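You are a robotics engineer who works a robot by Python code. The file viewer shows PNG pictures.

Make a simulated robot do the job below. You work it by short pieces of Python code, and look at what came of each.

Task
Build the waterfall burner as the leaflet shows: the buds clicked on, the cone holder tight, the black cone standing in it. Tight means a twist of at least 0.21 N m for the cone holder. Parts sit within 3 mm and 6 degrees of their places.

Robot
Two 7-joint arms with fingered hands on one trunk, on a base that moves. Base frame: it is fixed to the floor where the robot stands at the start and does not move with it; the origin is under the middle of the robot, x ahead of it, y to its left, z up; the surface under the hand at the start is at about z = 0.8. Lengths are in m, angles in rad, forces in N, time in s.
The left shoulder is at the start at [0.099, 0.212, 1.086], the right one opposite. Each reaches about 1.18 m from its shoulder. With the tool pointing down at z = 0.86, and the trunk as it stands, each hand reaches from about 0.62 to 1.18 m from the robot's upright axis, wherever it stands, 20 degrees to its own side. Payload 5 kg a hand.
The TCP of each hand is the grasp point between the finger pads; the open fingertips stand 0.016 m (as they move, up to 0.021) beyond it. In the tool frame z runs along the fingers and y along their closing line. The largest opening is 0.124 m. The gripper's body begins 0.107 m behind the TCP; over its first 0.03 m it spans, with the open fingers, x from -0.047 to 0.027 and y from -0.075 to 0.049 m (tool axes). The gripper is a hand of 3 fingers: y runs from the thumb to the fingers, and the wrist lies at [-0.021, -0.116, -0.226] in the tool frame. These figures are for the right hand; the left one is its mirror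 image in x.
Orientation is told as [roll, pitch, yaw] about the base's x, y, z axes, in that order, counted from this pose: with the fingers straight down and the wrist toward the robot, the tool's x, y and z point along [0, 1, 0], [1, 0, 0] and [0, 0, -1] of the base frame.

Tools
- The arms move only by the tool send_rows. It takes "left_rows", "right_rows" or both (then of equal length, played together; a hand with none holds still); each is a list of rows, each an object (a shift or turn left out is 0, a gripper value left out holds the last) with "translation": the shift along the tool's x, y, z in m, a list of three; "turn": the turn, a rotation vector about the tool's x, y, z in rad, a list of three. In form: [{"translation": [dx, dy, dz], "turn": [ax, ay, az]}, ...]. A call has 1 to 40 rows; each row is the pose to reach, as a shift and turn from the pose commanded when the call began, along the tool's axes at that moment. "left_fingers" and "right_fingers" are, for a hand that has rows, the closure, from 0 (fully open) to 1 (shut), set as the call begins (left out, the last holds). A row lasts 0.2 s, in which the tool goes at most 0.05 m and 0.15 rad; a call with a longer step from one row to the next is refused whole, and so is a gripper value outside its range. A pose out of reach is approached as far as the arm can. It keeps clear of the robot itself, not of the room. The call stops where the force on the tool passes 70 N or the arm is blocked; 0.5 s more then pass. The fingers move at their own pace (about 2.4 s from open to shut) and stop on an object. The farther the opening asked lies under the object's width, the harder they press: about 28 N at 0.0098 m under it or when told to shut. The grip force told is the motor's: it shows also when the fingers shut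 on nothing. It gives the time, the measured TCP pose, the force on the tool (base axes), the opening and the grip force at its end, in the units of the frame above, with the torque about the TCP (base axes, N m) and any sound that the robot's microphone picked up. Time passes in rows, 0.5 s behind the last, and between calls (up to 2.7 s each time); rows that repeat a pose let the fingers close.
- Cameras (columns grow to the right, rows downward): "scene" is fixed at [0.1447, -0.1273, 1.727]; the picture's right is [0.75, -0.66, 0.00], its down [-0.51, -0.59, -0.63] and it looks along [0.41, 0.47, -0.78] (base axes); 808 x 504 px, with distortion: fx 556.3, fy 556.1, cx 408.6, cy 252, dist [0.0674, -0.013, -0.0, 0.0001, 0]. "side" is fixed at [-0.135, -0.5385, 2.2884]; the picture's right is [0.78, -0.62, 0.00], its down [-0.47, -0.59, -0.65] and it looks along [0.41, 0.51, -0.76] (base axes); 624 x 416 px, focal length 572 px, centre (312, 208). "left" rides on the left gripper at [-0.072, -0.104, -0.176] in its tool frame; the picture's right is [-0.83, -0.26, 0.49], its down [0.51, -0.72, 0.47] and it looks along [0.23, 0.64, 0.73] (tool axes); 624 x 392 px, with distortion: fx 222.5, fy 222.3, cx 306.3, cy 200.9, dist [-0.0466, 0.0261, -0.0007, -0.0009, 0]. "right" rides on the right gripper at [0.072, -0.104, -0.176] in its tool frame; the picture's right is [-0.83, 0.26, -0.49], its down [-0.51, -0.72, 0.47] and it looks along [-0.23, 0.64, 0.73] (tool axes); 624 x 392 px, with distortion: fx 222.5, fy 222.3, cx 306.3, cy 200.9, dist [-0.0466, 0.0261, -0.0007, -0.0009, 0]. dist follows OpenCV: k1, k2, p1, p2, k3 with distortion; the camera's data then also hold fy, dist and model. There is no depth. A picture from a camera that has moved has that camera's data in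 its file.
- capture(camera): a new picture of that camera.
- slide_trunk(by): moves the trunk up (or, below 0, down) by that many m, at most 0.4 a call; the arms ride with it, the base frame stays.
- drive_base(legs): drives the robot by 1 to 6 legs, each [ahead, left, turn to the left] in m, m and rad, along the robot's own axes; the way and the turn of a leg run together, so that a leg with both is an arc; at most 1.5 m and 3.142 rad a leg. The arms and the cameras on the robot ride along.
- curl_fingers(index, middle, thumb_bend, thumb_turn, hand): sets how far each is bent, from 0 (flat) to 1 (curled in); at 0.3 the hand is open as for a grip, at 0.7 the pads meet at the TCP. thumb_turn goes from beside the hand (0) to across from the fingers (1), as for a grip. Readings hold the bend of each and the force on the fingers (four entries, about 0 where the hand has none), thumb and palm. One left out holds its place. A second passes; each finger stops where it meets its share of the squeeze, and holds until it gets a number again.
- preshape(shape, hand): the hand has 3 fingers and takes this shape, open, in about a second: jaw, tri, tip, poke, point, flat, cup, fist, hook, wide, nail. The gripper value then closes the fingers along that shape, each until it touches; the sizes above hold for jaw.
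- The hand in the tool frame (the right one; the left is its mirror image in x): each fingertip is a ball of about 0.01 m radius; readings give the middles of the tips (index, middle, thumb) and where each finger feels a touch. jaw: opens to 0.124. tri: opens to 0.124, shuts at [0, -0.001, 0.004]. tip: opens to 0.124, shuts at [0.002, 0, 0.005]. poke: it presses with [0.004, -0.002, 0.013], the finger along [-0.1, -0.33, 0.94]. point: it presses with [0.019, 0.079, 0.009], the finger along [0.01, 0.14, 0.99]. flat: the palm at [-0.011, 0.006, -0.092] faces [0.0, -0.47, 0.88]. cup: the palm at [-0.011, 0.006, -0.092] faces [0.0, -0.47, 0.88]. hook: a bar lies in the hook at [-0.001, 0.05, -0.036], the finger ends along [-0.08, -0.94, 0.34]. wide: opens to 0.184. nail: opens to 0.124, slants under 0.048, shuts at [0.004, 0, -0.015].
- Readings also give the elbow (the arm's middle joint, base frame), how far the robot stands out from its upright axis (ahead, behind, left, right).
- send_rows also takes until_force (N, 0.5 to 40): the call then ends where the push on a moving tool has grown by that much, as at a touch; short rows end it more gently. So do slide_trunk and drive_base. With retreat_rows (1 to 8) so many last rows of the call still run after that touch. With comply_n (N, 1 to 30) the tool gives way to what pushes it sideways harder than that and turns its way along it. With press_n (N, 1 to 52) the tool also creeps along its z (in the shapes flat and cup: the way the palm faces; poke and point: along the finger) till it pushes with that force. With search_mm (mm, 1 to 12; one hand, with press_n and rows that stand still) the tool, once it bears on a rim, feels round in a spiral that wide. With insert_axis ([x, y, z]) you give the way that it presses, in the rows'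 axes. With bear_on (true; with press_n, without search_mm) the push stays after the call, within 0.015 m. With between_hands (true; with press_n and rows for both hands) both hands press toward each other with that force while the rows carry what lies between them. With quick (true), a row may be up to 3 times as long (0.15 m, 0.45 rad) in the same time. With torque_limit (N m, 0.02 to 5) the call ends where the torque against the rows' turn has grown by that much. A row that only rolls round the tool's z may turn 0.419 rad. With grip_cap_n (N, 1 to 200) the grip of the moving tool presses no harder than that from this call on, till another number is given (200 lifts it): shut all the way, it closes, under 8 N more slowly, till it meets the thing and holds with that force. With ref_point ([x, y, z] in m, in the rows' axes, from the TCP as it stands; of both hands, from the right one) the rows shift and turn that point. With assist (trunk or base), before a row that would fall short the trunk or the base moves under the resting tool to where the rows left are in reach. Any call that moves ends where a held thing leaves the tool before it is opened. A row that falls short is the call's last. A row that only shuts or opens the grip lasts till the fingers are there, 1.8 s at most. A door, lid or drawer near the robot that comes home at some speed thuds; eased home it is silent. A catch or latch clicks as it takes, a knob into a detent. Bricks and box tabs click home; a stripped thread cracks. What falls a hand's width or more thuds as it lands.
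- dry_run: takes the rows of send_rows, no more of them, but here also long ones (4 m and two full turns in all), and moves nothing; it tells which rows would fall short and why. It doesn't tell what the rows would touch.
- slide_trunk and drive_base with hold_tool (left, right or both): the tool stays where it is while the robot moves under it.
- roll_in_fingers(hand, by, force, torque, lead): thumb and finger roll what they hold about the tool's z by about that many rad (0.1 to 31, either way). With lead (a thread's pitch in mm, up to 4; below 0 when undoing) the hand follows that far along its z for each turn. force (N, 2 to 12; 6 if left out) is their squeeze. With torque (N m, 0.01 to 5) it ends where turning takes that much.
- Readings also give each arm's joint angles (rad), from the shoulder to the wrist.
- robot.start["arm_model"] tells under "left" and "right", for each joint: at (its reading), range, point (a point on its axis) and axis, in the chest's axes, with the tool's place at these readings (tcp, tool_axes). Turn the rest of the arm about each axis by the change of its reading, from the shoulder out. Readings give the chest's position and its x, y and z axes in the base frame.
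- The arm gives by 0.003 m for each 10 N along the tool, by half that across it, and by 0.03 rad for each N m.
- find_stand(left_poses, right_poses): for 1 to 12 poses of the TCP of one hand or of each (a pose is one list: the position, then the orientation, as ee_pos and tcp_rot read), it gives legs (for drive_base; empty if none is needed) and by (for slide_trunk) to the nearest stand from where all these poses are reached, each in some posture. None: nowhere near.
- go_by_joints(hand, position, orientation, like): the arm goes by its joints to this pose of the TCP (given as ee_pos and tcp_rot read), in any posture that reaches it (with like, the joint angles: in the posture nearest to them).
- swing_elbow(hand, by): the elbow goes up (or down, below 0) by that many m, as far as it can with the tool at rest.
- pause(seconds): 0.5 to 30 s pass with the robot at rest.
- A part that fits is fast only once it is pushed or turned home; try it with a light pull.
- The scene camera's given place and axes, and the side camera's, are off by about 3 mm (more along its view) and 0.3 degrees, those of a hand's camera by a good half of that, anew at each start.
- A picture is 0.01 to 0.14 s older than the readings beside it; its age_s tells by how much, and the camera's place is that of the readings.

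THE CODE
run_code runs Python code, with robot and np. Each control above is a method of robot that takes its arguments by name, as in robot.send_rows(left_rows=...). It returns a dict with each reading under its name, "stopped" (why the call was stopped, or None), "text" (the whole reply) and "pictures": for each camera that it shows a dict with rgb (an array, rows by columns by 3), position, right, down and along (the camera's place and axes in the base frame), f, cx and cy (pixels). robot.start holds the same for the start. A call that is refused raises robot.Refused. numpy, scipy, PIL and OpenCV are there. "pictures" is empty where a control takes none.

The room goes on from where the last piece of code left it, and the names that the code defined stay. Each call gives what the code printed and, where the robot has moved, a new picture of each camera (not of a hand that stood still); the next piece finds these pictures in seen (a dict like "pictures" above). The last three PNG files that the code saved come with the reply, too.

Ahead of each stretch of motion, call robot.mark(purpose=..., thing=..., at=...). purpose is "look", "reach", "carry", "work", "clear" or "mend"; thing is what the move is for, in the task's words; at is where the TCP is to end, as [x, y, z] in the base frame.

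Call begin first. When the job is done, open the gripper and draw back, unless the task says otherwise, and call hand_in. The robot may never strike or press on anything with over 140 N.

Request:
begin()

```text
The code runs in /workdir/runs/start0.
t: 0.0
left_ee_pos: [0.4694, 0.5859, 1.0753]
left_tcp_rot: [0.0, 0.0, 0.0]
left_force: [0.6, 0.1, 0.1]
left_torque: [-0.01, 0.03, 0.02]
left_grip_width: 0.1235
left_grasp_force: 0.1
left_shape: jaw
left_bend: [0.3, 0.3, 0.3, 0.97]
left_finger forces: [0.0, 0.1, 0.1, 0.1, 0.0, 0.1]
left_fingertips: [[-0.009, 0.0713, 0.004], [0.0157, 0.0717, 0.0054], [0.0004, -0.072, 0.0025]]
left_joint angles: [0.41, 1.223, 1.086, 2.11, 1.471, -1.845, 0.236]
left_elbow: [0.0886, 0.6691, 0.9518]
right_ee_pos: [0.682, 0.1301, 1.0335]
right_tcp_rot: [0.0, 0.0, 0.0]
right_force: [0.8, -0.6, -0.2]
right_torque: [0.0, -0.02, -0.01]
right_grip_width: 0.1237
right_grasp_force: 0.0
right_shape: jaw
right_bend: [0.3, 0.3, 0.3, 0.97]
right_finger forces: [0.0, 0.0, 0.0, 0.1, 0.1, 0.0]
right_fingertips: [[0.0088, 0.0714, 0.0038], [-0.0158, 0.072, 0.0048], [0.001, -0.0717, 0.0022]]
right_joint angles: [2.096, 0.218, -1.075, 1.908, 0.909, -2.011, 1.347]
right_elbow: [0.5716, -0.2837, 1.052]
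trunk travel left (down, up): [-0.275, 0.288]
robot x, y, heading: [0.001, 0.0023, -0.002]
stands out: [0.777, 0.297, 0.749, 0.365]
chest position: [0.0835, 0.0001, 1.0974]
chest axes: [[0.8074, 0.0, -0.59], [0.0, 1.0, 0.0], [0.59, 0.0, 0.8074]]
at 0 s; pictures: scene, right, left, side
```

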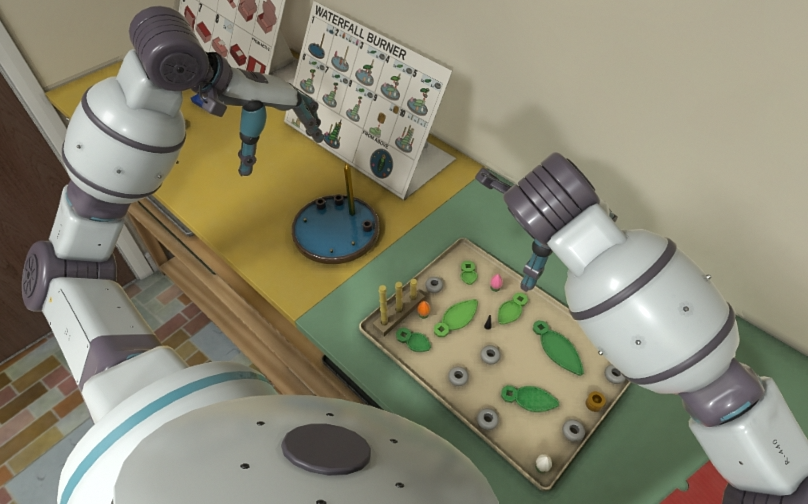

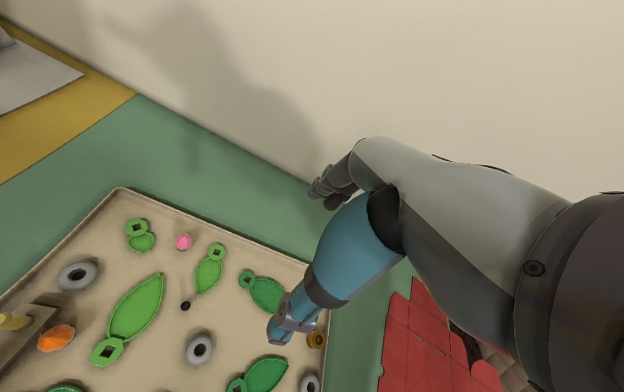

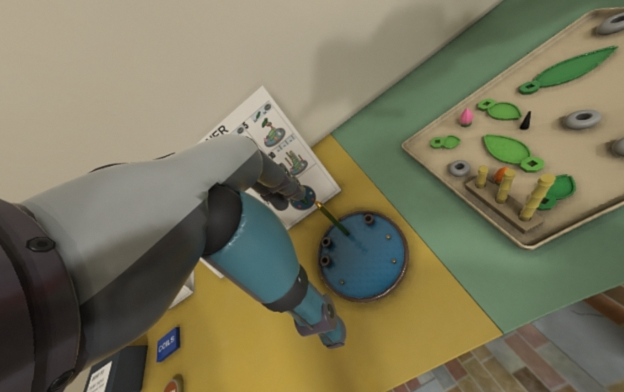

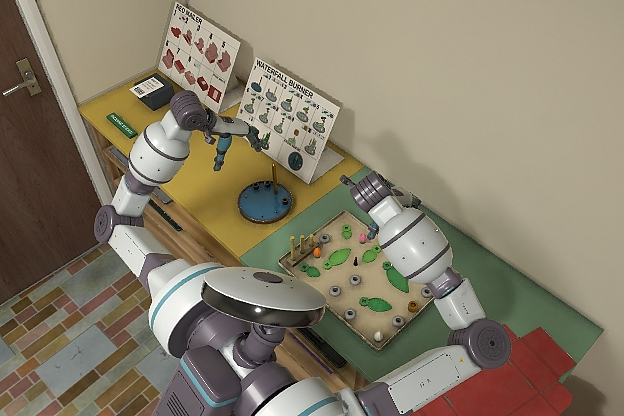

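```python
from PIL import Image
import cv2, os
print(robot.start.keys())
print(robot.start['pictures'].keys())
P=robot.start['pictures']
for k,v in P.items():
    print(k,{a:(b if a!='rgb' else b.shape) for a,b in v.items()})
def crop(img,x0,y0,x1,y1,s,name):
    c=img[y0:y1,x0:x1]
    c=cv2.resize(c,None,fx=s,fy=s,interpolation=cv2.INTER_CUBIC)
    Image.fromarray(c).save(name)
crop(P['scene']['rgb'],270,0,470,205,6,'a.png')
crop(P['scene']['rgb'],350,225,650,500,4,'b.png')
crop(P['scene']['rgb'],280,150,400,275,8,'c.png')
print(robot.start['arm_model'])
```

```text
dict_keys(['stopped', 'text', 't', 'left_ee_pos', 'left_tcp_rot', 'left_force', 'left_torque', 'left_grip_width', 'left_grasp_force', 'left_shape', 'left_bend', 'left_finger forces', 'left_fingertips', 'left_joint angles', 'left_elbow', 'right_ee_pos', 'right_tcp_rot', 'right_force', 'right_torque', 'right_grip_width', 'right_grasp_force', 'right_shape', 'right_bend', 'right_finger forces', 'right_fingertips', 'right_joint angles', 'right_elbow', 'trunk travel left (down, up)', 'robot x, y, heading', 'stands out', 'chest position', 'chest axes', 'pictures', 'arm_model'])
dict_keys(['scene', 'right', 'left', 'side'])
scene {'position': array([ 0.1447, -0.1273,  1.727 ]), 'right': array([ 0.7535, -0.6574,  0.    ]), 'down': array([-0.5105, -0.5851, -0.6302]), 'along': array([ 0.4143,  0.4748, -0.7764]), 'f': 556.3, 'cx': 408.6, 'cy': 252.0, 'fy': 556.1, 'dist': array([ 0.0674, -0.013 , -0.    ,  0.0001,  0.    ]), 'model': 'radial', 'age_s': 0.049, 'rgb': (504, 808, 3)}
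right {'position': array([0.5765, 0.202 , 1.2082]), 'right': array([ 0.2617, -0.8301,  0.4923]), 'down': array([-0.7213, -0.5072, -0.4717]), 'along': array([ 0.6412, -0.2316, -0.7315]), 'f': 222.5, 'cx': 306.3, 'cy': 200.9, 'fy': 222.3, 'dist': array([-0.0466,  0.0261, -0.0007, -0.0009,  0.    ]), 'model': 'radial', 'age_s': 0.033, 'rgb': (392, 624, 3)}
left {'position': array([0.3649, 0.5135, 1.2499]), 'right': array([-0.2626, -0.8304, -0.4914]), 'down': array([-0.7201,  0.5076, -0.473 ]), 'along': array([ 0.6423,  0.2297, -0.7312]), 'f': 222.5, 'cx': 306.3, 'cy': 200.9, 'fy': 222.3, 'dist': array([-0.0466,  0.0261, -0.0007, -0.0009,  0.    ]), 'model': 'radial', 'age_s': 0.049, 'rgb': (392, 624, 3)}
side {'position': array([-0.135 , -0.5385,  2.2884]), 'right': array([ 0.7834, -0.6216,  0.    ]), 'down': array([-0.4714, -0.5941, -0.6518]), 'along': array([ 0.4052,  0.5106, -0.7584]), 'f': 571.5, 'cx': 312.0, 'cy': 208.0, 'age_s': 0.049, 'rgb': (416, 624, 3)}
{'left': {'at': [0.40928, 1.22313, 1.08612, 2.11045, 1.47219, -1.84411, 0.23562], 'range': [[-1.15192, 2.96706], [-0.40143, 2.56563], [-2.56563, 2.56563], [0.03491, 2.51327], [-2.86234, 2.86234], [-2.00713, 2.00713], [-3.00197, 3.00197]], 'point': [[0.02, 0.1279, 0.0], [0.02, 0.2117, 0.0], [0.0395, 0.3467, -0.0449], [0.0883, 0.6723, -0.1154], [0.0961, 0.6751, 0.0301], [0.1, 0.6077, 0.3227], [0.1526, 0.6077, 0.3068]], 'axis': [[0.0, -1.0, 0.0], [0.9174, 0.0, 0.398], [-0.1356, -0.9402, 0.3125], [0.9861, -0.1587, -0.0497], [-0.0129, 0.2246, -0.9744], [-0.0678, -0.9724, -0.2233], [-0.9571, 0.0002, 0.2898]], 'slides': [False, False, False, False, False, False, False], 'tcp': [0.3265, 0.5863, 0.209], 'tool_axes': [[0.0002, 1.0, -0.0002], [0.8074, 0.0, 0.59], [0.59, -0.0002, -0.8074]]}, 'right': {'at': [2.09684, 0.21886,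 -1.076, 1.90834, 0.90879, -2.00992, 1.34687], 'range': [[-1.15192, 2.96706], [-0.40143, 2.56563], [-2.56563, 2.56563], [0.03491, 2.51327], [-2.86234, 2.86234], [-2.00713, 2.00713], [-3.00197, 3.00197]], 'point': [[0.02, -0.128, 0.0], [0.02, -0.2117, 0.0], [0.1411, -0.2429, 0.0704], [0.4212, -0.2847, 0.2527], [0.3997, -0.1572, 0.32], [0.2949, 0.1078, 0.4148], [0.3476, 0.1078, 0.3988]], 'axis': [[0.0, -1.0, 0.0], [0.5022, 0.0, -0.8648], [0.8441, -0.217, 0.4902], [-0.5311, -0.4636, 0.7093], [-0.3487, 0.8825, 0.3157], [0.2826, -0.2222, 0.9332], [0.9571, 0.0, -0.2898]], 'slides': [False, False, False, False, False, False, False], 'tcp': [0.5215, 0.1292, 0.301], 'tool_axes': [[0.0, 1.0, 0.0001], [0.8075, -0.0001, 0.5899], [0.5899, 0.0001, -0.8075]]}}
at 0 s; pictures: a.png, b.png, c.png
```

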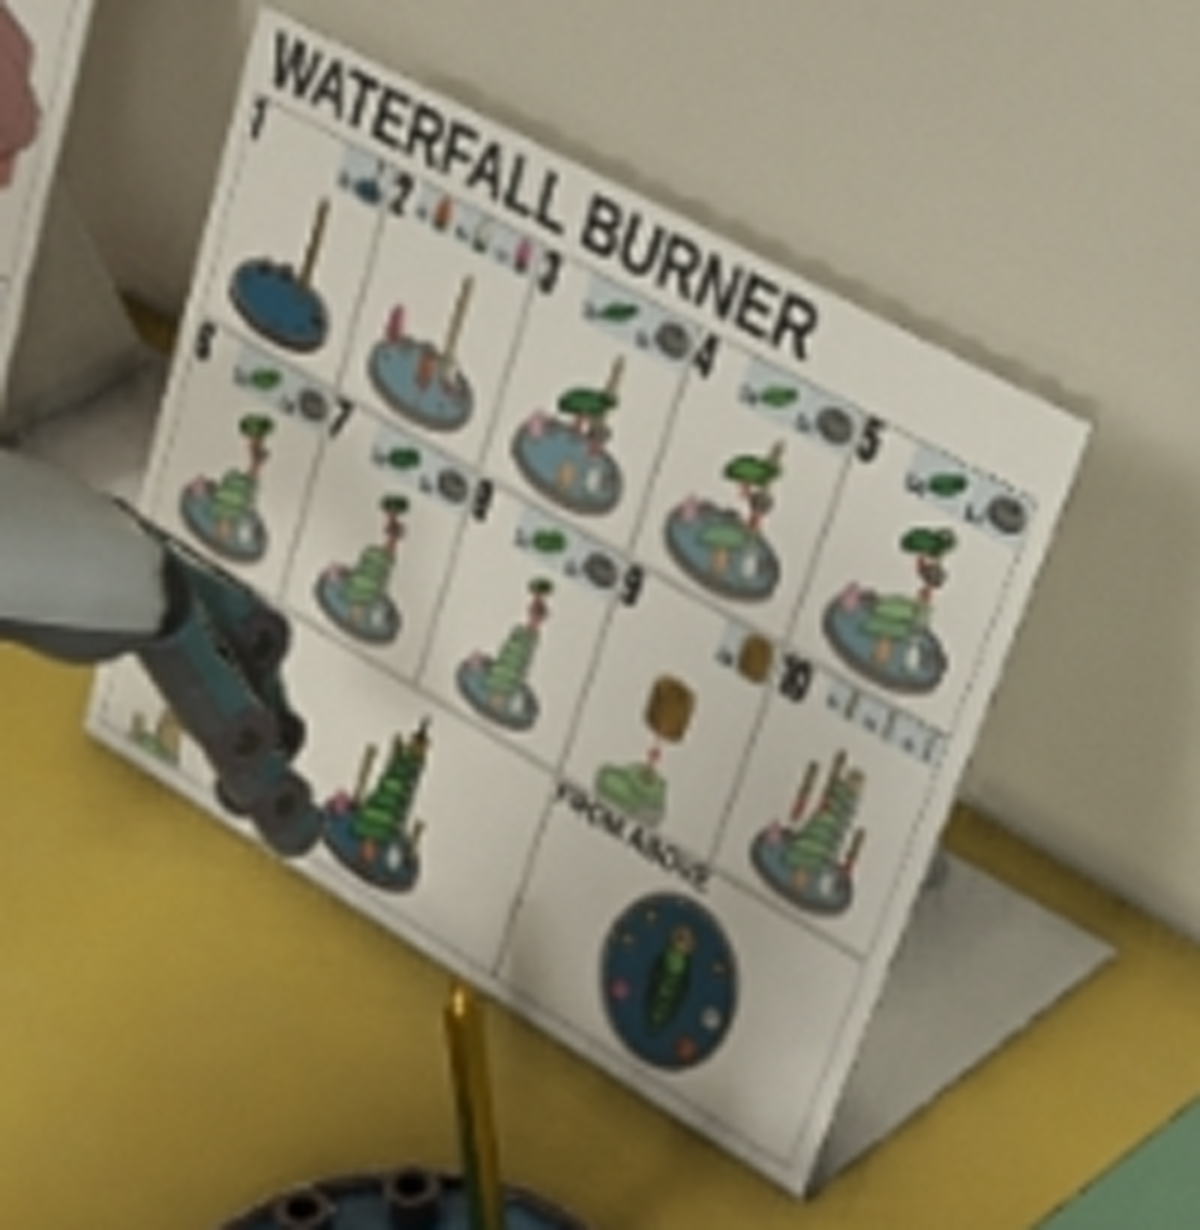

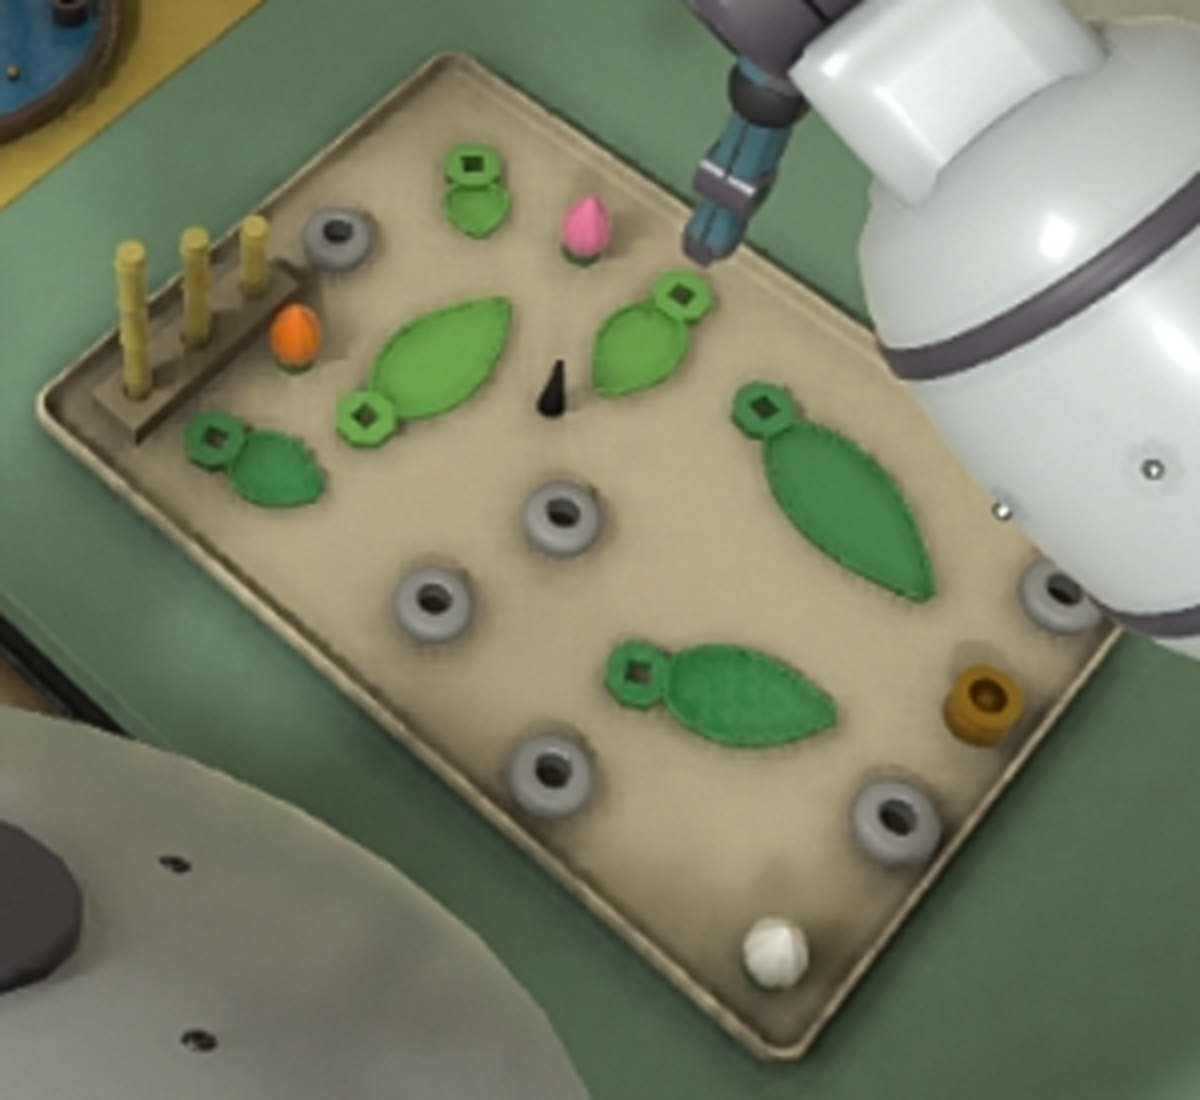

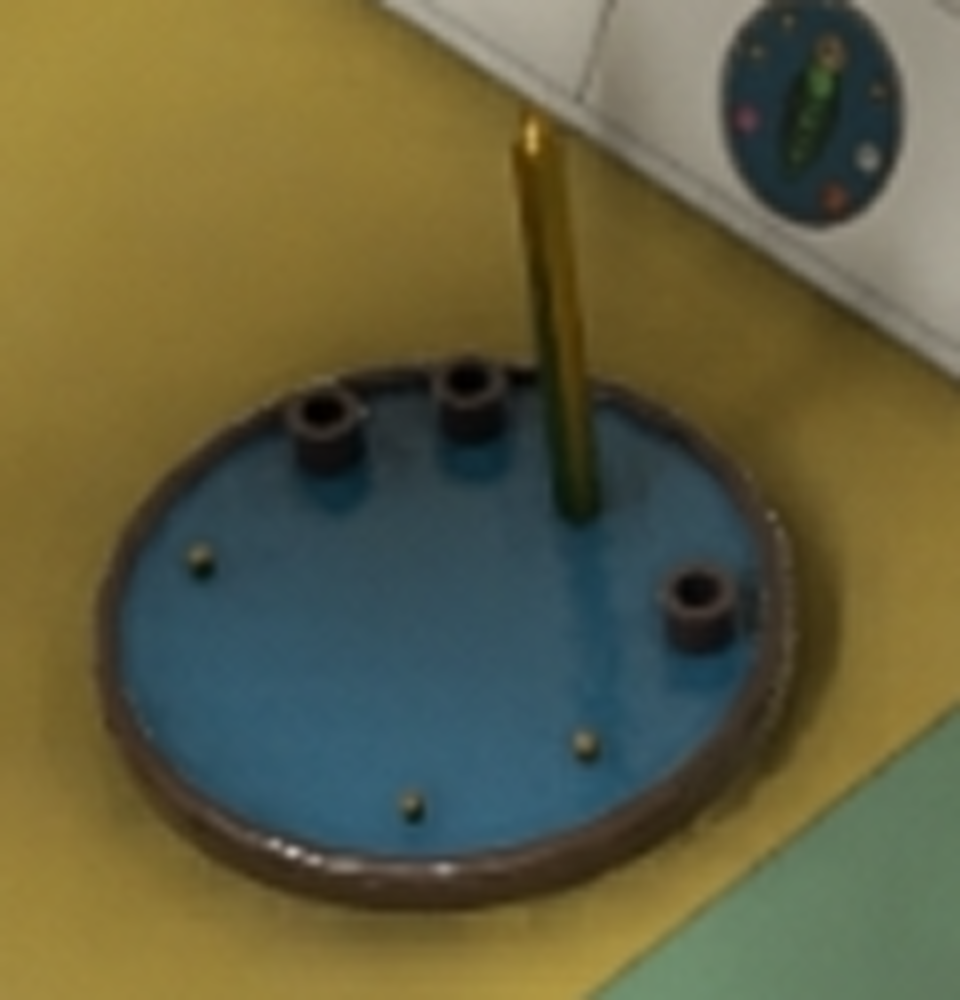

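```python
from scipy.spatial.transform import Rotation as Rot
from scipy.optimize import least_squares
np.set_printoptions(precision=4,suppress=True,linewidth=150)
def K_of(c):
    return np.array([[c['f'],0,c['cx']],[0,c.get('fy',c['f']),c['cy']],[0,0,1.]]), np.array(c.get('dist',np.zeros(5)),float)
def Rc(c):
    R=np.array([c['right'],c['down'],c['along']],float)
    u,s,vt=np.linalg.svd(R); return u@vt
def ray(c,uv):
    K,d=K_of(c)
    p=cv2.undistortPointsIter(np.array(uv,float).reshape(-1,1,2),K,d,None,None,(cv2.TERM_CRITERIA_COUNT|cv2.TERM_CRITERIA_EPS,50,1e-9)).reshape(-1,2)
    v=np.c_[p,np.ones(len(p))]@Rc(c)
    v/=np.linalg.norm(v,axis=1)[:,None]
    return v if np.ndim(uv)>1 else v[0]
def proj(c,X):
    K,d=K_of(c); X=np.array(X,float)
    Y=(X.reshape(-1,3)-c['position'])@Rc(c).T
    p,_=cv2.projectPoints(Y,np.zeros(3),np.zeros(3),K,d)
    p=p.reshape(-1,2)
    return p if X.ndim>1 else p[0]
def onz(c,uv,z):
    v=ray(c,uv); o=np.array(c['position'])
    if v.ndim==1: return o+v*(z-o[2])/v[2]
    return o+v*((z-o[2])/v[:,2])[:,None]
def tri(obs):
    A=np.zeros((3,3));b=np.zeros(3)
    for c,uv in obs:
        v=ray(c,uv);M=np.eye(3)-np.outer(v,v);A+=M;b+=M@c['position']
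    X=np.linalg.solve(A,b)
    return X,[np.round(proj(c,X)-np.array(uv),2) for c,uv in obs]
def grid(img,x0,y0,x1,y1,s,name,step=10,marks=None):
    c=cv2.resize(img[y0:y1,x0:x1],None,fx=s,fy=s,interpolation=cv2.INTER_CUBIC).copy()
    for x in range((x0//step+1)*step,x1,step):
        X=int((x-x0+.5)*s); cv2.line(c,(X,0),(X,8),(255,255,0),1); cv2.putText(c,str(x),(X-12,20),0,0.38,(255,255,0),1)
    for y in range((y0//step+1)*step,y1,step):
        Y=int((y-y0+.5)*s); cv2.line(c,(0,Y),(8,Y),(255,255,0),1); cv2.putText(c,str(y),(10,Y+4),0,0.38,(255,255,0),1)
    if marks is not None:
        for m in marks:
            cv2.circle(c,(int((m[0]-x0+.5)*s),int((m[1]-y0+.5)*s)),2,(255,0,0),-1)
    Image.fromarray(c).save(name)
a=robot.capture(camera='scene'); b=robot.capture(camera='scene')
print(a.keys(), a['text'][:300])
ia=a['pictures']['scene']['rgb'].astype(float); ib=b['pictures']['scene']['rgb'].astype(float)
print(np.std(ia-ib))
crop(P['left']['rgb'],300,0,624,320,4,'a.png')
crop(P['right']['rgb'],0,170,340,392,4,'b.png')
crop(P['side']['rgb'],220,50,440,360,4,'c.png')
```

```text
dict_keys(['stopped', 'text', 'taken', 'pictures']) taken
1.1072004419930823
at 0 s; pictures: a.png, b.png, c.png
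```

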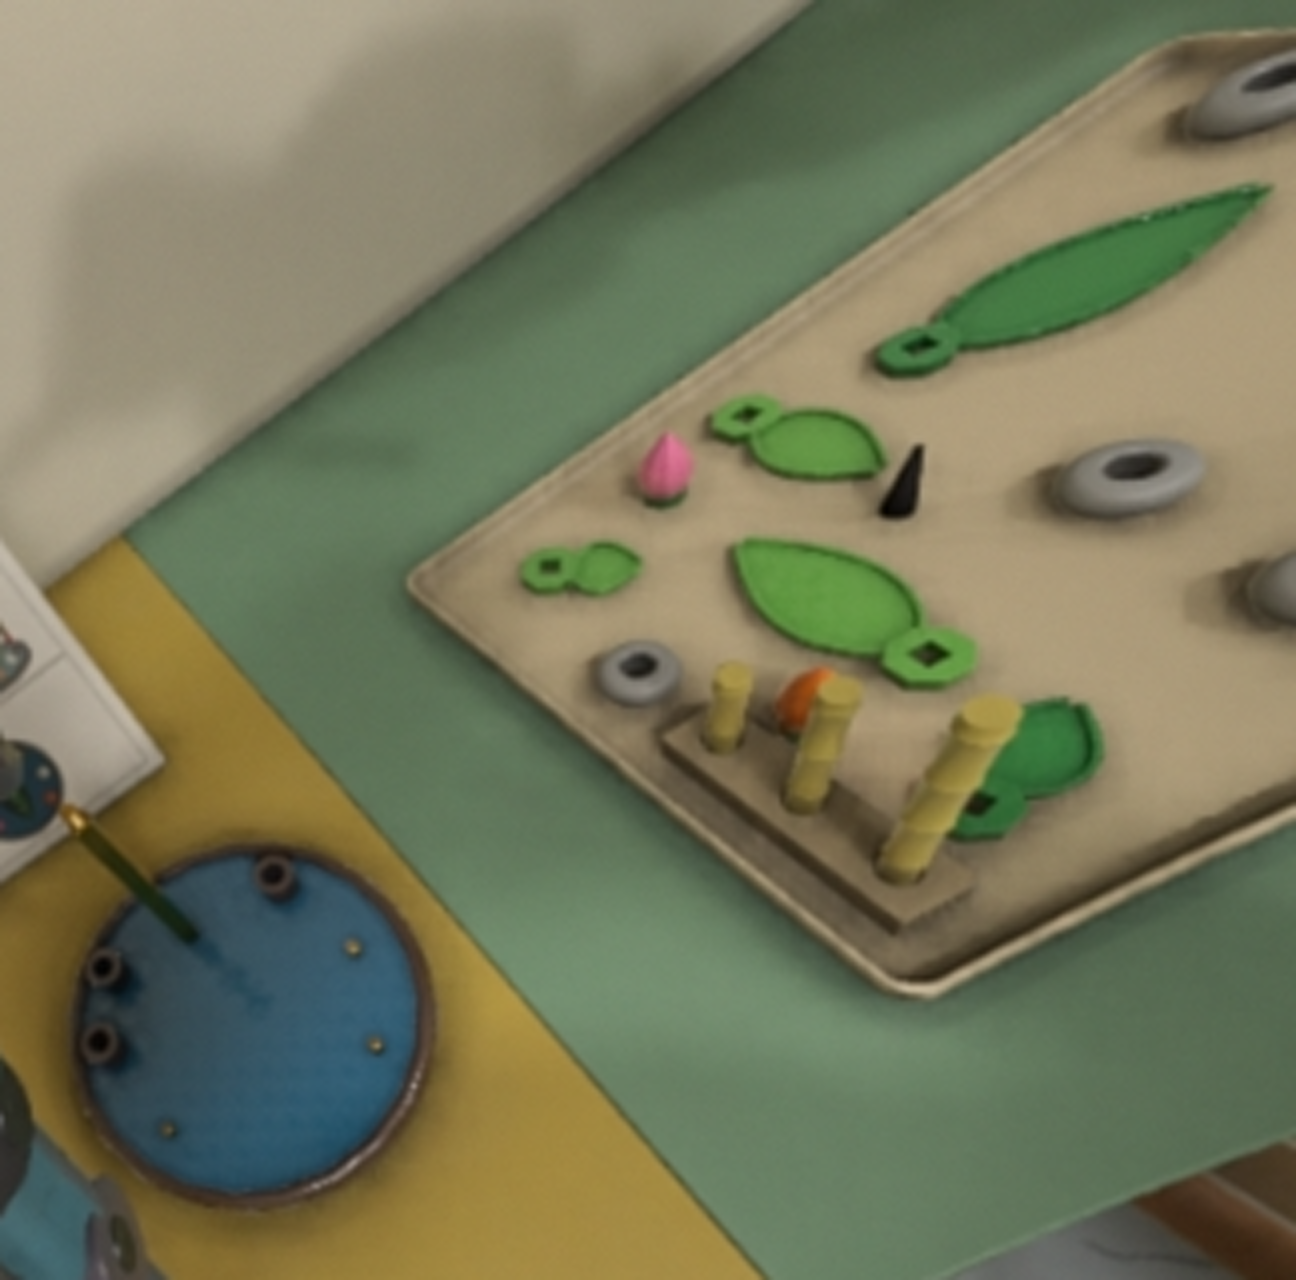

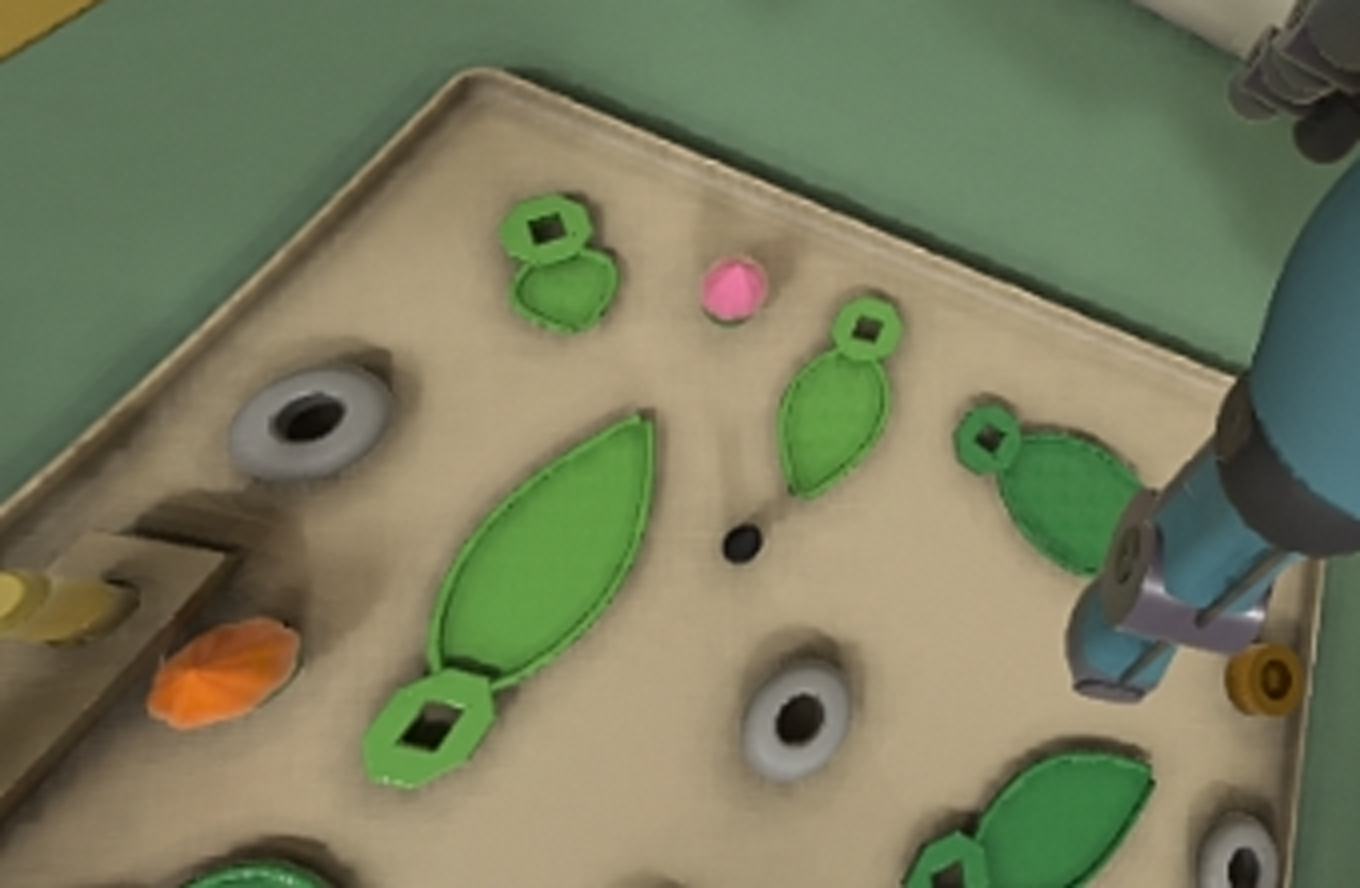

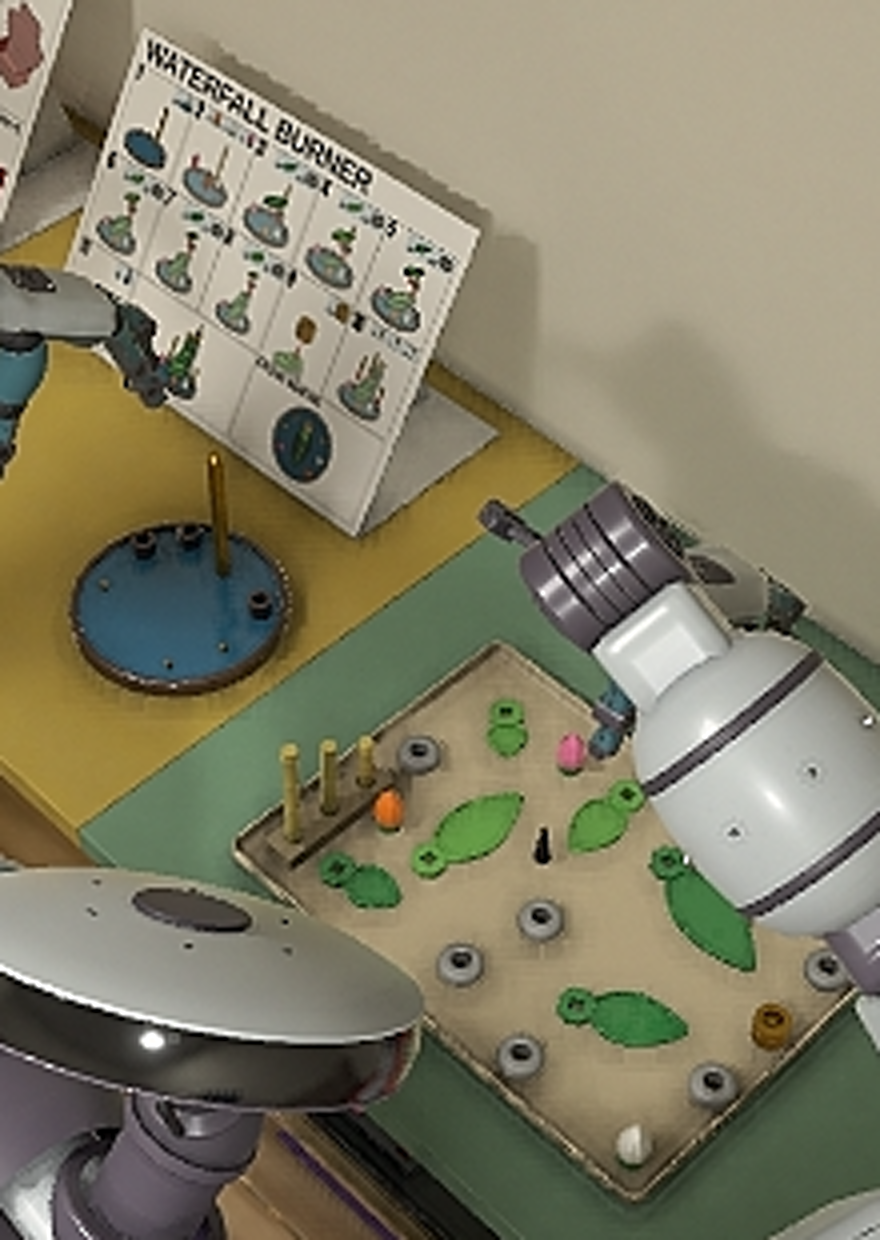

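```python
def cp(X,Y,x0,y0,s): return (x0+(X+.5)/s-.5, y0+(Y+.5)/s-.5)
sb=lambda X,Y:('scene',cp(X,Y,350,225,4)); sc=lambda X,Y:('scene',cp(X,Y,280,150,8))
la=lambda X,Y:('left',cp(X,Y,300,0,4)); rb=lambda X,Y:('right',cp(X,Y,0,170,4)); sd=lambda X,Y:('side',cp(X,Y,220,50,4))
OBS={
'L6':[sb(472,163),la(549,566),rb(546,229),sd(507,712)],
'L4':[sb(683,295),la(748,413),rb(866,328),sd(626,794)],
'L2':[sb(366,416),la(930,654),rb(430,727),sd(429,858)],
'L1':[sb(763,408),la(918,346),rb(989,438),sd(668,862)],
'L3':[sb(637,674),rb(945,878),sd(577,1005)],
'L5':[sb(215,438),la(978,803),sd(337,868)],
'P1':[sb(338,232),la(637,664),rb(310,416),sd(419,749)],
'P2':[sb(562,513),la(1135,464),rb(799,716),sd(540,915)],
'P3':[sb(433,598),sd(460,960)],
'holder':[sb(988,693),rb(1276,678),sd(774,1020)],
'conetip':[sb(560,362),la(919,445),sd(543,828)],
'pinktip':[sb(592,197),la(672,432),rb(738,268)],
'orangetip':[sb(295,305),rb(190,685),sd(388,790)],
'reedL':[sb(131,251),la(989,716),sd(290,750)],
'reedM':[sb(196,238),la(838,691),sd(329,746)],
'reedS':[sb(254,225),la(733,672),sd(366,743)],
'stemtip':[sc(533,118),la(68,810),sd(214,455)],
'sockR':[sc(698,592),la(273,876),sd(260,599)],
'sockM':[sc(467,378),la(103,967),sd(190,531)],
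'sockL':[sc(323,410),la(100,1041),sd(144,540)],
'pinW':[sc(585,743),la(352,946),sd(223,648)],
'pinO':[sc(412,803),la(376,1045),sd(169,664)],
'pinP':[sc(201,560),la(168,1129),sd(104,585)],
}
for k,o in OBS.items():
    X,res=tri([(P[c],uv) for c,uv in o]); print(k,X,[r.tolist() for r in res])
```

```text
L6 [0.693  0.3188 0.8179] [[-0.74, 2.17], [0.09, 0.37], [0.37, 0.67], [0.64, -1.82]]
L4 [0.7131 0.1951 0.818 ] [[-1.45, 1.58], [-0.69, 0.86], [1.45, 1.62], [0.83, -1.84]]
L2 [0.5503 0.2458 0.8155] [[-0.62, 2.24], [-1.41, 0.58], [-0.17, 2.3], [0.81, -1.66]]
L1 [0.6949 0.1272 0.8158] [[-0.9, 1.8], [-1.09, 1.36], [1.33, 1.53], [0.7, -1.93]]
L3 [0.5554 0.0774 0.8045] [[-0.71, 2.24], [-0.39, -0.06], [0.63, -1.18]]
L5 [0.4867 0.2824 0.8171] [[-0.98, 2.86], [-0.34, 0.12], [0.7, -1.61]]
P1 [0.6096 0.3297 0.823 ] [[-0.59, 1.9], [-0.16, 0.69], [-0.76, 1.5], [1.04, -1.66]]
P2 [0.5807 0.1485 0.8221] [[-0.48, 1.67], [-2.68, 1.87], [0.84, 3.16], [0.93, -1.83]]
P3 [0.5231 0.1724 0.7791] [[-1.76, 1.27], [1.08, -0.71]]
holder [ 0.654  -0.0293  0.8211] [[-0.99, 2.6], [-0.11, -0.1], [0.69, -1.41]]
conetip [0.6218 0.1944 0.8495] [[-1.03, 2.34], [0.42, 0.48], [0.9, -1.64]]
pinktip [0.6994 0.2486 0.8583] [[-1.1, 0.94], [-0.89, -0.8], [0.77, -0.0]]
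orangetip [0.5495 0.2962 0.8509] [[-0.64, 2.93], [-2.84, 0.14], [0.92, -1.4]]
reedL [0.4751 0.3236 0.9347] [[-1.13, 3.11], [-0.71, -0.45], [0.55, -1.58]]
reedM [0.5148 0.3269 0.9052] [[-0.94, 2.82], [-0.01, 0.22], [0.7, -1.67]]
reedS [0.5536 0.33   0.8766] [[-0.56, 2.82], [0.47, 0.75], [0.73, -1.98]]
stemtip [0.597  0.5847 0.9688] [[-1.29, 2.79], [0.49, -0.04], [0.76, -1.88]]
sockR [0.598  0.5314 0.8366] [[-0.93, 2.46], [0.13, 0.09], [0.67, -1.61]]
sockM [0.5972 0.6327 0.8394] [[-0.78, 2.85], [0.36, 0.18], [0.61, -2.03]]
sockL [0.5597 0.6483 0.8399] [[-0.79, 2.87], [0.35, 0.31], [0.69, -2.05]]
pinW [0.5477 0.5156 0.826 ] [[-0.63, 2.86], [0.43, 0.81], [0.84, -2.11]]
pinO [0.5014 0.5293 0.8256] [[-0.73, 2.93], [0.11, 0.48], [0.75, -1.91]]
pinP [0.5082 0.6352 0.8272] [[-0.8, 2.69], [0.16, 0.52], [0.82, -1.83]]
at 0 s; pictures: none, as the robot has not moved
```

```python
CORR={k:np.zeros(6) for k in ['scene','side','left','right']}
def fix(c,name,corr=None):
    x=CORR[name] if corr is None else corr
    R=Rc(c); d=dict(c)
    d['position']=np.array(c['position'])+x[:3]@R
    R2=Rot.from_rotvec(x[3:]).as_matrix()@R
    d['right'],d['down'],d['along']=R2
    return d
BA=[]  # (point, camname, camdict, uv, sigma)
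for k,o in OBS.items():
    for c,uv in o:
        BA.append((k,c,P[c],np.array(uv),1.0 if 'tip' in k and k!='stemtip' else 0.4))
def bundle(BA,extra=None,verbose=True):
    names=sorted(set(b[0] for b in BA)); cams=['scene','side','left','right']
    X0={n:tri([(fix(b[2],b[1]),b[3]) for b in BA if b[0]==n])[0] for n in names}
    x0=np.concatenate([CORR[c] for c in cams]+[X0[n] for n in names])
    groups={}
    for b in BA: groups.setdefault((id(b[2]),b[1]),[]).append(b)
    idx={n:i for i,n in enumerate(names)}
    def f(x):
        cr={c:x[6*i:6*i+6] for i,c in enumerate(cams)}; Xs=x[24:].reshape(-1,3)
        r=[]
        for (i,cn),g in groups.items():
            c=fix(g[0][2],cn,cr[cn])
            p=proj(c,Xs[[idx[b[0]] for b in g]])
            r.append(((p-np.array([b[3] for b in g]))/np.array([b[4] for b in g])[:,None]).ravel())
        for c in cams:
            s=1 if c in('scene','side') else 0.55
            r.append(cr[c]/(s*np.array([.003,.003,.005,.005,.005,.005])))
        if extra: r.append(np.array(extra({n:Xs[idx[n]] for n in names})))
        return np.concatenate(r)
    s=least_squares(f,x0,loss='soft_l1',x_scale=0.001)
    for i,c in enumerate(cams): CORR[c]=s.x[6*i:6*i+6]
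    X={n:s.x[24+3*i:27+3*i] for i,n in enumerate(names)}
    if verbose:
        print(CORR, 'rms',np.sqrt(np.mean(s.fun**2)))
        for n in names: print(n,X[n],[np.round(proj(fix(b[2],b[1]),X[n])-b[3],1).tolist() for b in BA if b[0]==n])
    return X
def ex(X):
    r=[(X[a][2]-X['L6'][2])/0.0005 for a in ['L1','L2','L3','L4','L5']]
    r+=[(X[a][2]-X['P1'][2])/0.0005 for a in ['P2','P3']]
    r+=[(X[a][2]-X['pinW'][2])/0.0005 for a in ['pinO','pinP']]
    r+=[(X[a][2]-X['sockR'][2])/0.0005 for a in ['sockM','sockL']]
    return r
X=bundle(BA,ex)
# rectified leaflet
acc=np.mean([robot.capture(camera='scene')['pictures']['scene']['rgb'].astype(float) for i in range(8)],0)
src=np.float32([cp(262,5,270,0,6),cp(1092,420,270,0,6),cp(805,1195,270,0,6),cp(85,730,270,0,6)])
W,H=1400,1150
M=cv2.getPerspectiveTransform(src,np.float32([[0,0],[W,0],[W,H],[0,H]]))
im=cv2.warpPerspective(acc,M,(W,H),flags=cv2.INTER_LANCZOS4)
im=np.clip((im+1.0*(im-cv2.GaussianBlur(im,(0,0),7)))*1.25,0,255).astype(np.uint8)
Image.fromarray(im).save('a.png')
```

```text
{'scene': array([-0.0018,  0.0013,  0.0034,  0.0042, -0.0003,  0.0055]), 'side': array([ 0.0002, -0.0003, -0.0004, -0.0024, -0.0014,  0.0009]), 'left': array([-0.    ,  0.0005,  0.005 ,  0.0066,  0.0008,  0.0004]), 'right': array([ 0.0018, -0.0003, -0.0024,  0.0011, -0.002 , -0.0007])} rms 0.5159304100974162
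L1 [0.6979 0.1279 0.8105] [[0.0, -0.0], [0.2, -0.2], [-0.3, -0.2], [0.1, -0.1]]
L2 [0.5513 0.2471 0.8107] [[-0.3, 0.1], [0.2, 0.0], [0.0, -0.4], [-0.1, 0.3]]
L3 [0.5544 0.076  0.8103] [[0.2, -0.6], [0.1, 0.3], [-0.2, -0.2]]
L4 [0.7171 0.1962 0.8107] [[-0.3, -0.1], [-0.3, 0.1], [0.3, 0.3], [0.4, 0.2]]
L5 [0.489  0.284  0.8108] [[-0.3, 0.4], [-0.2, -0.2], [0.0, 0.3]]
L6 [0.6963 0.3214 0.8106] [[0.0, 0.1], [0.0, 0.0], [0.0, -0.1], [-0.1, 0.1]]
P1 [0.6116 0.3318 0.8176] [[-0.0, -0.5], [0.2, 0.1], [-0.0, -0.0], [0.2, 0.1]]
P2 [0.5826 0.149  0.8177] [[0.2, -0.3], [-0.0, 0.3], [0.0, 0.3], [0.3, 0.1]]
P3 [0.5079 0.1567 0.8176] [[-0.0, 0.0], [0.0, -0.0]]
conetip [0.6257 0.1966 0.8428] [[-0.2, -0.1], [0.0, 0.0], [0.3, 0.1]]
holder [ 0.6525 -0.0299  0.8262] [[0.0, 0.3], [0.0, -0.1], [-0.3, -0.4]]
orangetip [0.5495 0.2938 0.8527] [[0.8, 0.4], [-0.4, -0.2], [0.5, 0.2]]
pinO [0.5032 0.5319 0.8199] [[0.0, 0.1], [0.0, 0.0], [-0.0, -0.1]]
pinP [0.5103 0.6389 0.8199] [[0.0, -0.1], [0.0, 0.1], [0.1, 0.1]]
pinW [0.5502 0.5187 0.8199] [[0.2, -0.0], [0.1, 0.3], [0.1, -0.4]]
pinktip [0.7027 0.2497 0.8482] [[-0.1, 0.3], [-0.3, -0.3], [-0.0, 0.1]]
reedL [0.4769 0.3256 0.9297] [[-0.4, 0.3], [-0.1, -0.5], [-0.2, 0.2]]
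reedM [0.5172 0.3291 0.8997] [[-0.1, 0.1], [-0.0, -0.1], [-0.0, 0.0]]
reedS [0.5564 0.3326 0.8711] [[0.3, -0.1], [0.1, 0.3], [0.0, -0.4]]
sockL [0.5631 0.6537 0.8304] [[0.2, 0.2], [-0.1, 0.1], [-0.0, -0.1]]
sockM [0.6006 0.6379 0.8304] [[0.2, 0.2], [-0.1, 0.0], [-0.2, -0.1]]
sockR [0.6002 0.5344 0.8304] [[-0.2, -0.2], [0.1, -0.3], [-0.1, 0.2]]
stemtip [0.6002 0.589  0.9617] [[-0.0, -0.1], [0.1, 0.1], [0.1, -0.0]]
at 0 s; pictures: a.png
```

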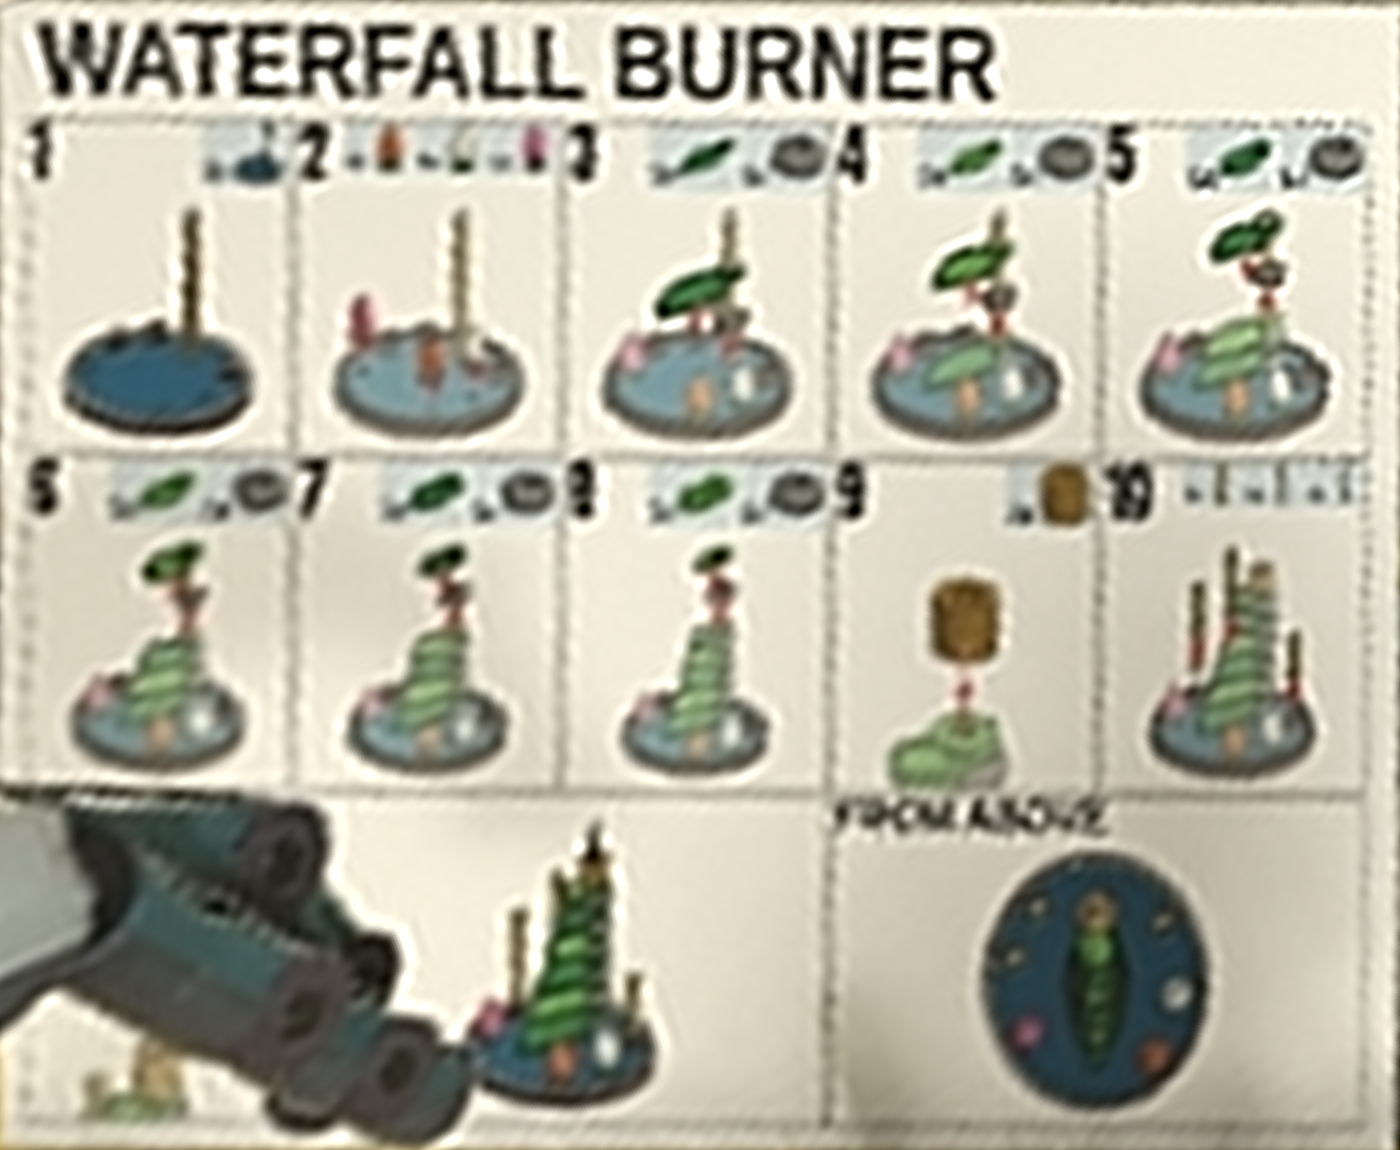

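```python
def topview(c,img,z,x0,x1,y0,y1,res=0.0004,gridstep=0.02,marks=None):
    xs=np.arange(x1,x0,-res); ys=np.arange(y1,y0,-res)
    XX,YY=np.meshgrid(xs,ys,indexing='ij')
    pts=np.c_[XX.ravel(),YY.ravel(),np.full(XX.size,z)]
    K,d=K_of(c); Y=(pts-c['position'])@Rc(c).T
    x=Y[:,0]/Y[:,2];y=Y[:,1]/Y[:,2];r2=x*x+y*y
    k=1+d[0]*r2+d[1]*r2*r2
    u=K[0,0]*(x*k+2*d[2]*x*y+d[3]*(r2+2*x*x))+K[0,2]; v=K[1,1]*(y*k+d[2]*(r2+2*y*y)+2*d[3]*x*y)+K[1,2]
    u[Y[:,2]<0]=-10
    im=cv2.remap(img.astype(np.float32),u.reshape(XX.shape).astype(np.float32),v.reshape(XX.shape).astype(np.float32),cv2.INTER_CUBIC)
    im=np.clip(im,0,255).astype(np.uint8)
    if gridstep:
        for gx in np.arange(np.ceil(x0/gridstep)*gridstep,x1,gridstep):
            r=int(round((x1-gx)/res)); cv2.putText(im,'%.3f'%gx,(0,r+4),0,0.35,(255,255,0),1)
            for gy in np.arange(np.ceil(y0/gridstep)*gridstep,y1,gridstep):
                cc=int(round((y1-gy)/res)); cv2.circle(im,(cc,r),1,(255,255,255),-1)
        for gy in np.arange(np.ceil(y0/gridstep)*gridstep,y1,gridstep):
            cc=int(round((y1-gy)/res)); cv2.putText(im,'%.3f'%gy,(cc-16,10),0,0.35,(255,255,0),1)
    if marks is not None:
        for m in marks: cv2.drawMarker(im,(int(round((y1-m[1])/res)),int(round((x1-m[0])/res))),(255,0,0),cv2.MARKER_CROSS,9,1)
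    return im
def save(im,n): Image.fromarray(im).save(n)
S0=acc.copy()
save(topview(fix(P['scene'],'scene'),S0,0.8107,0.42,0.78,-0.10,0.40),'a.png')
save(topview(fix(P['right'],'right'),P['right']['rgb'],0.8107,0.50,0.78,-0.10,0.40),'b.png')
save(np.hstack([topview(fix(P['scene'],'scene'),S0,0.82,0.44,0.68,0.47,0.71),topview(fix(P['left'],'left'),P['left']['rgb'],0.82,0.44,0.68,0.47,0.71)]),'c.png')
```

```text
at 0 s; pictures: a.png, b.png, c.png
```

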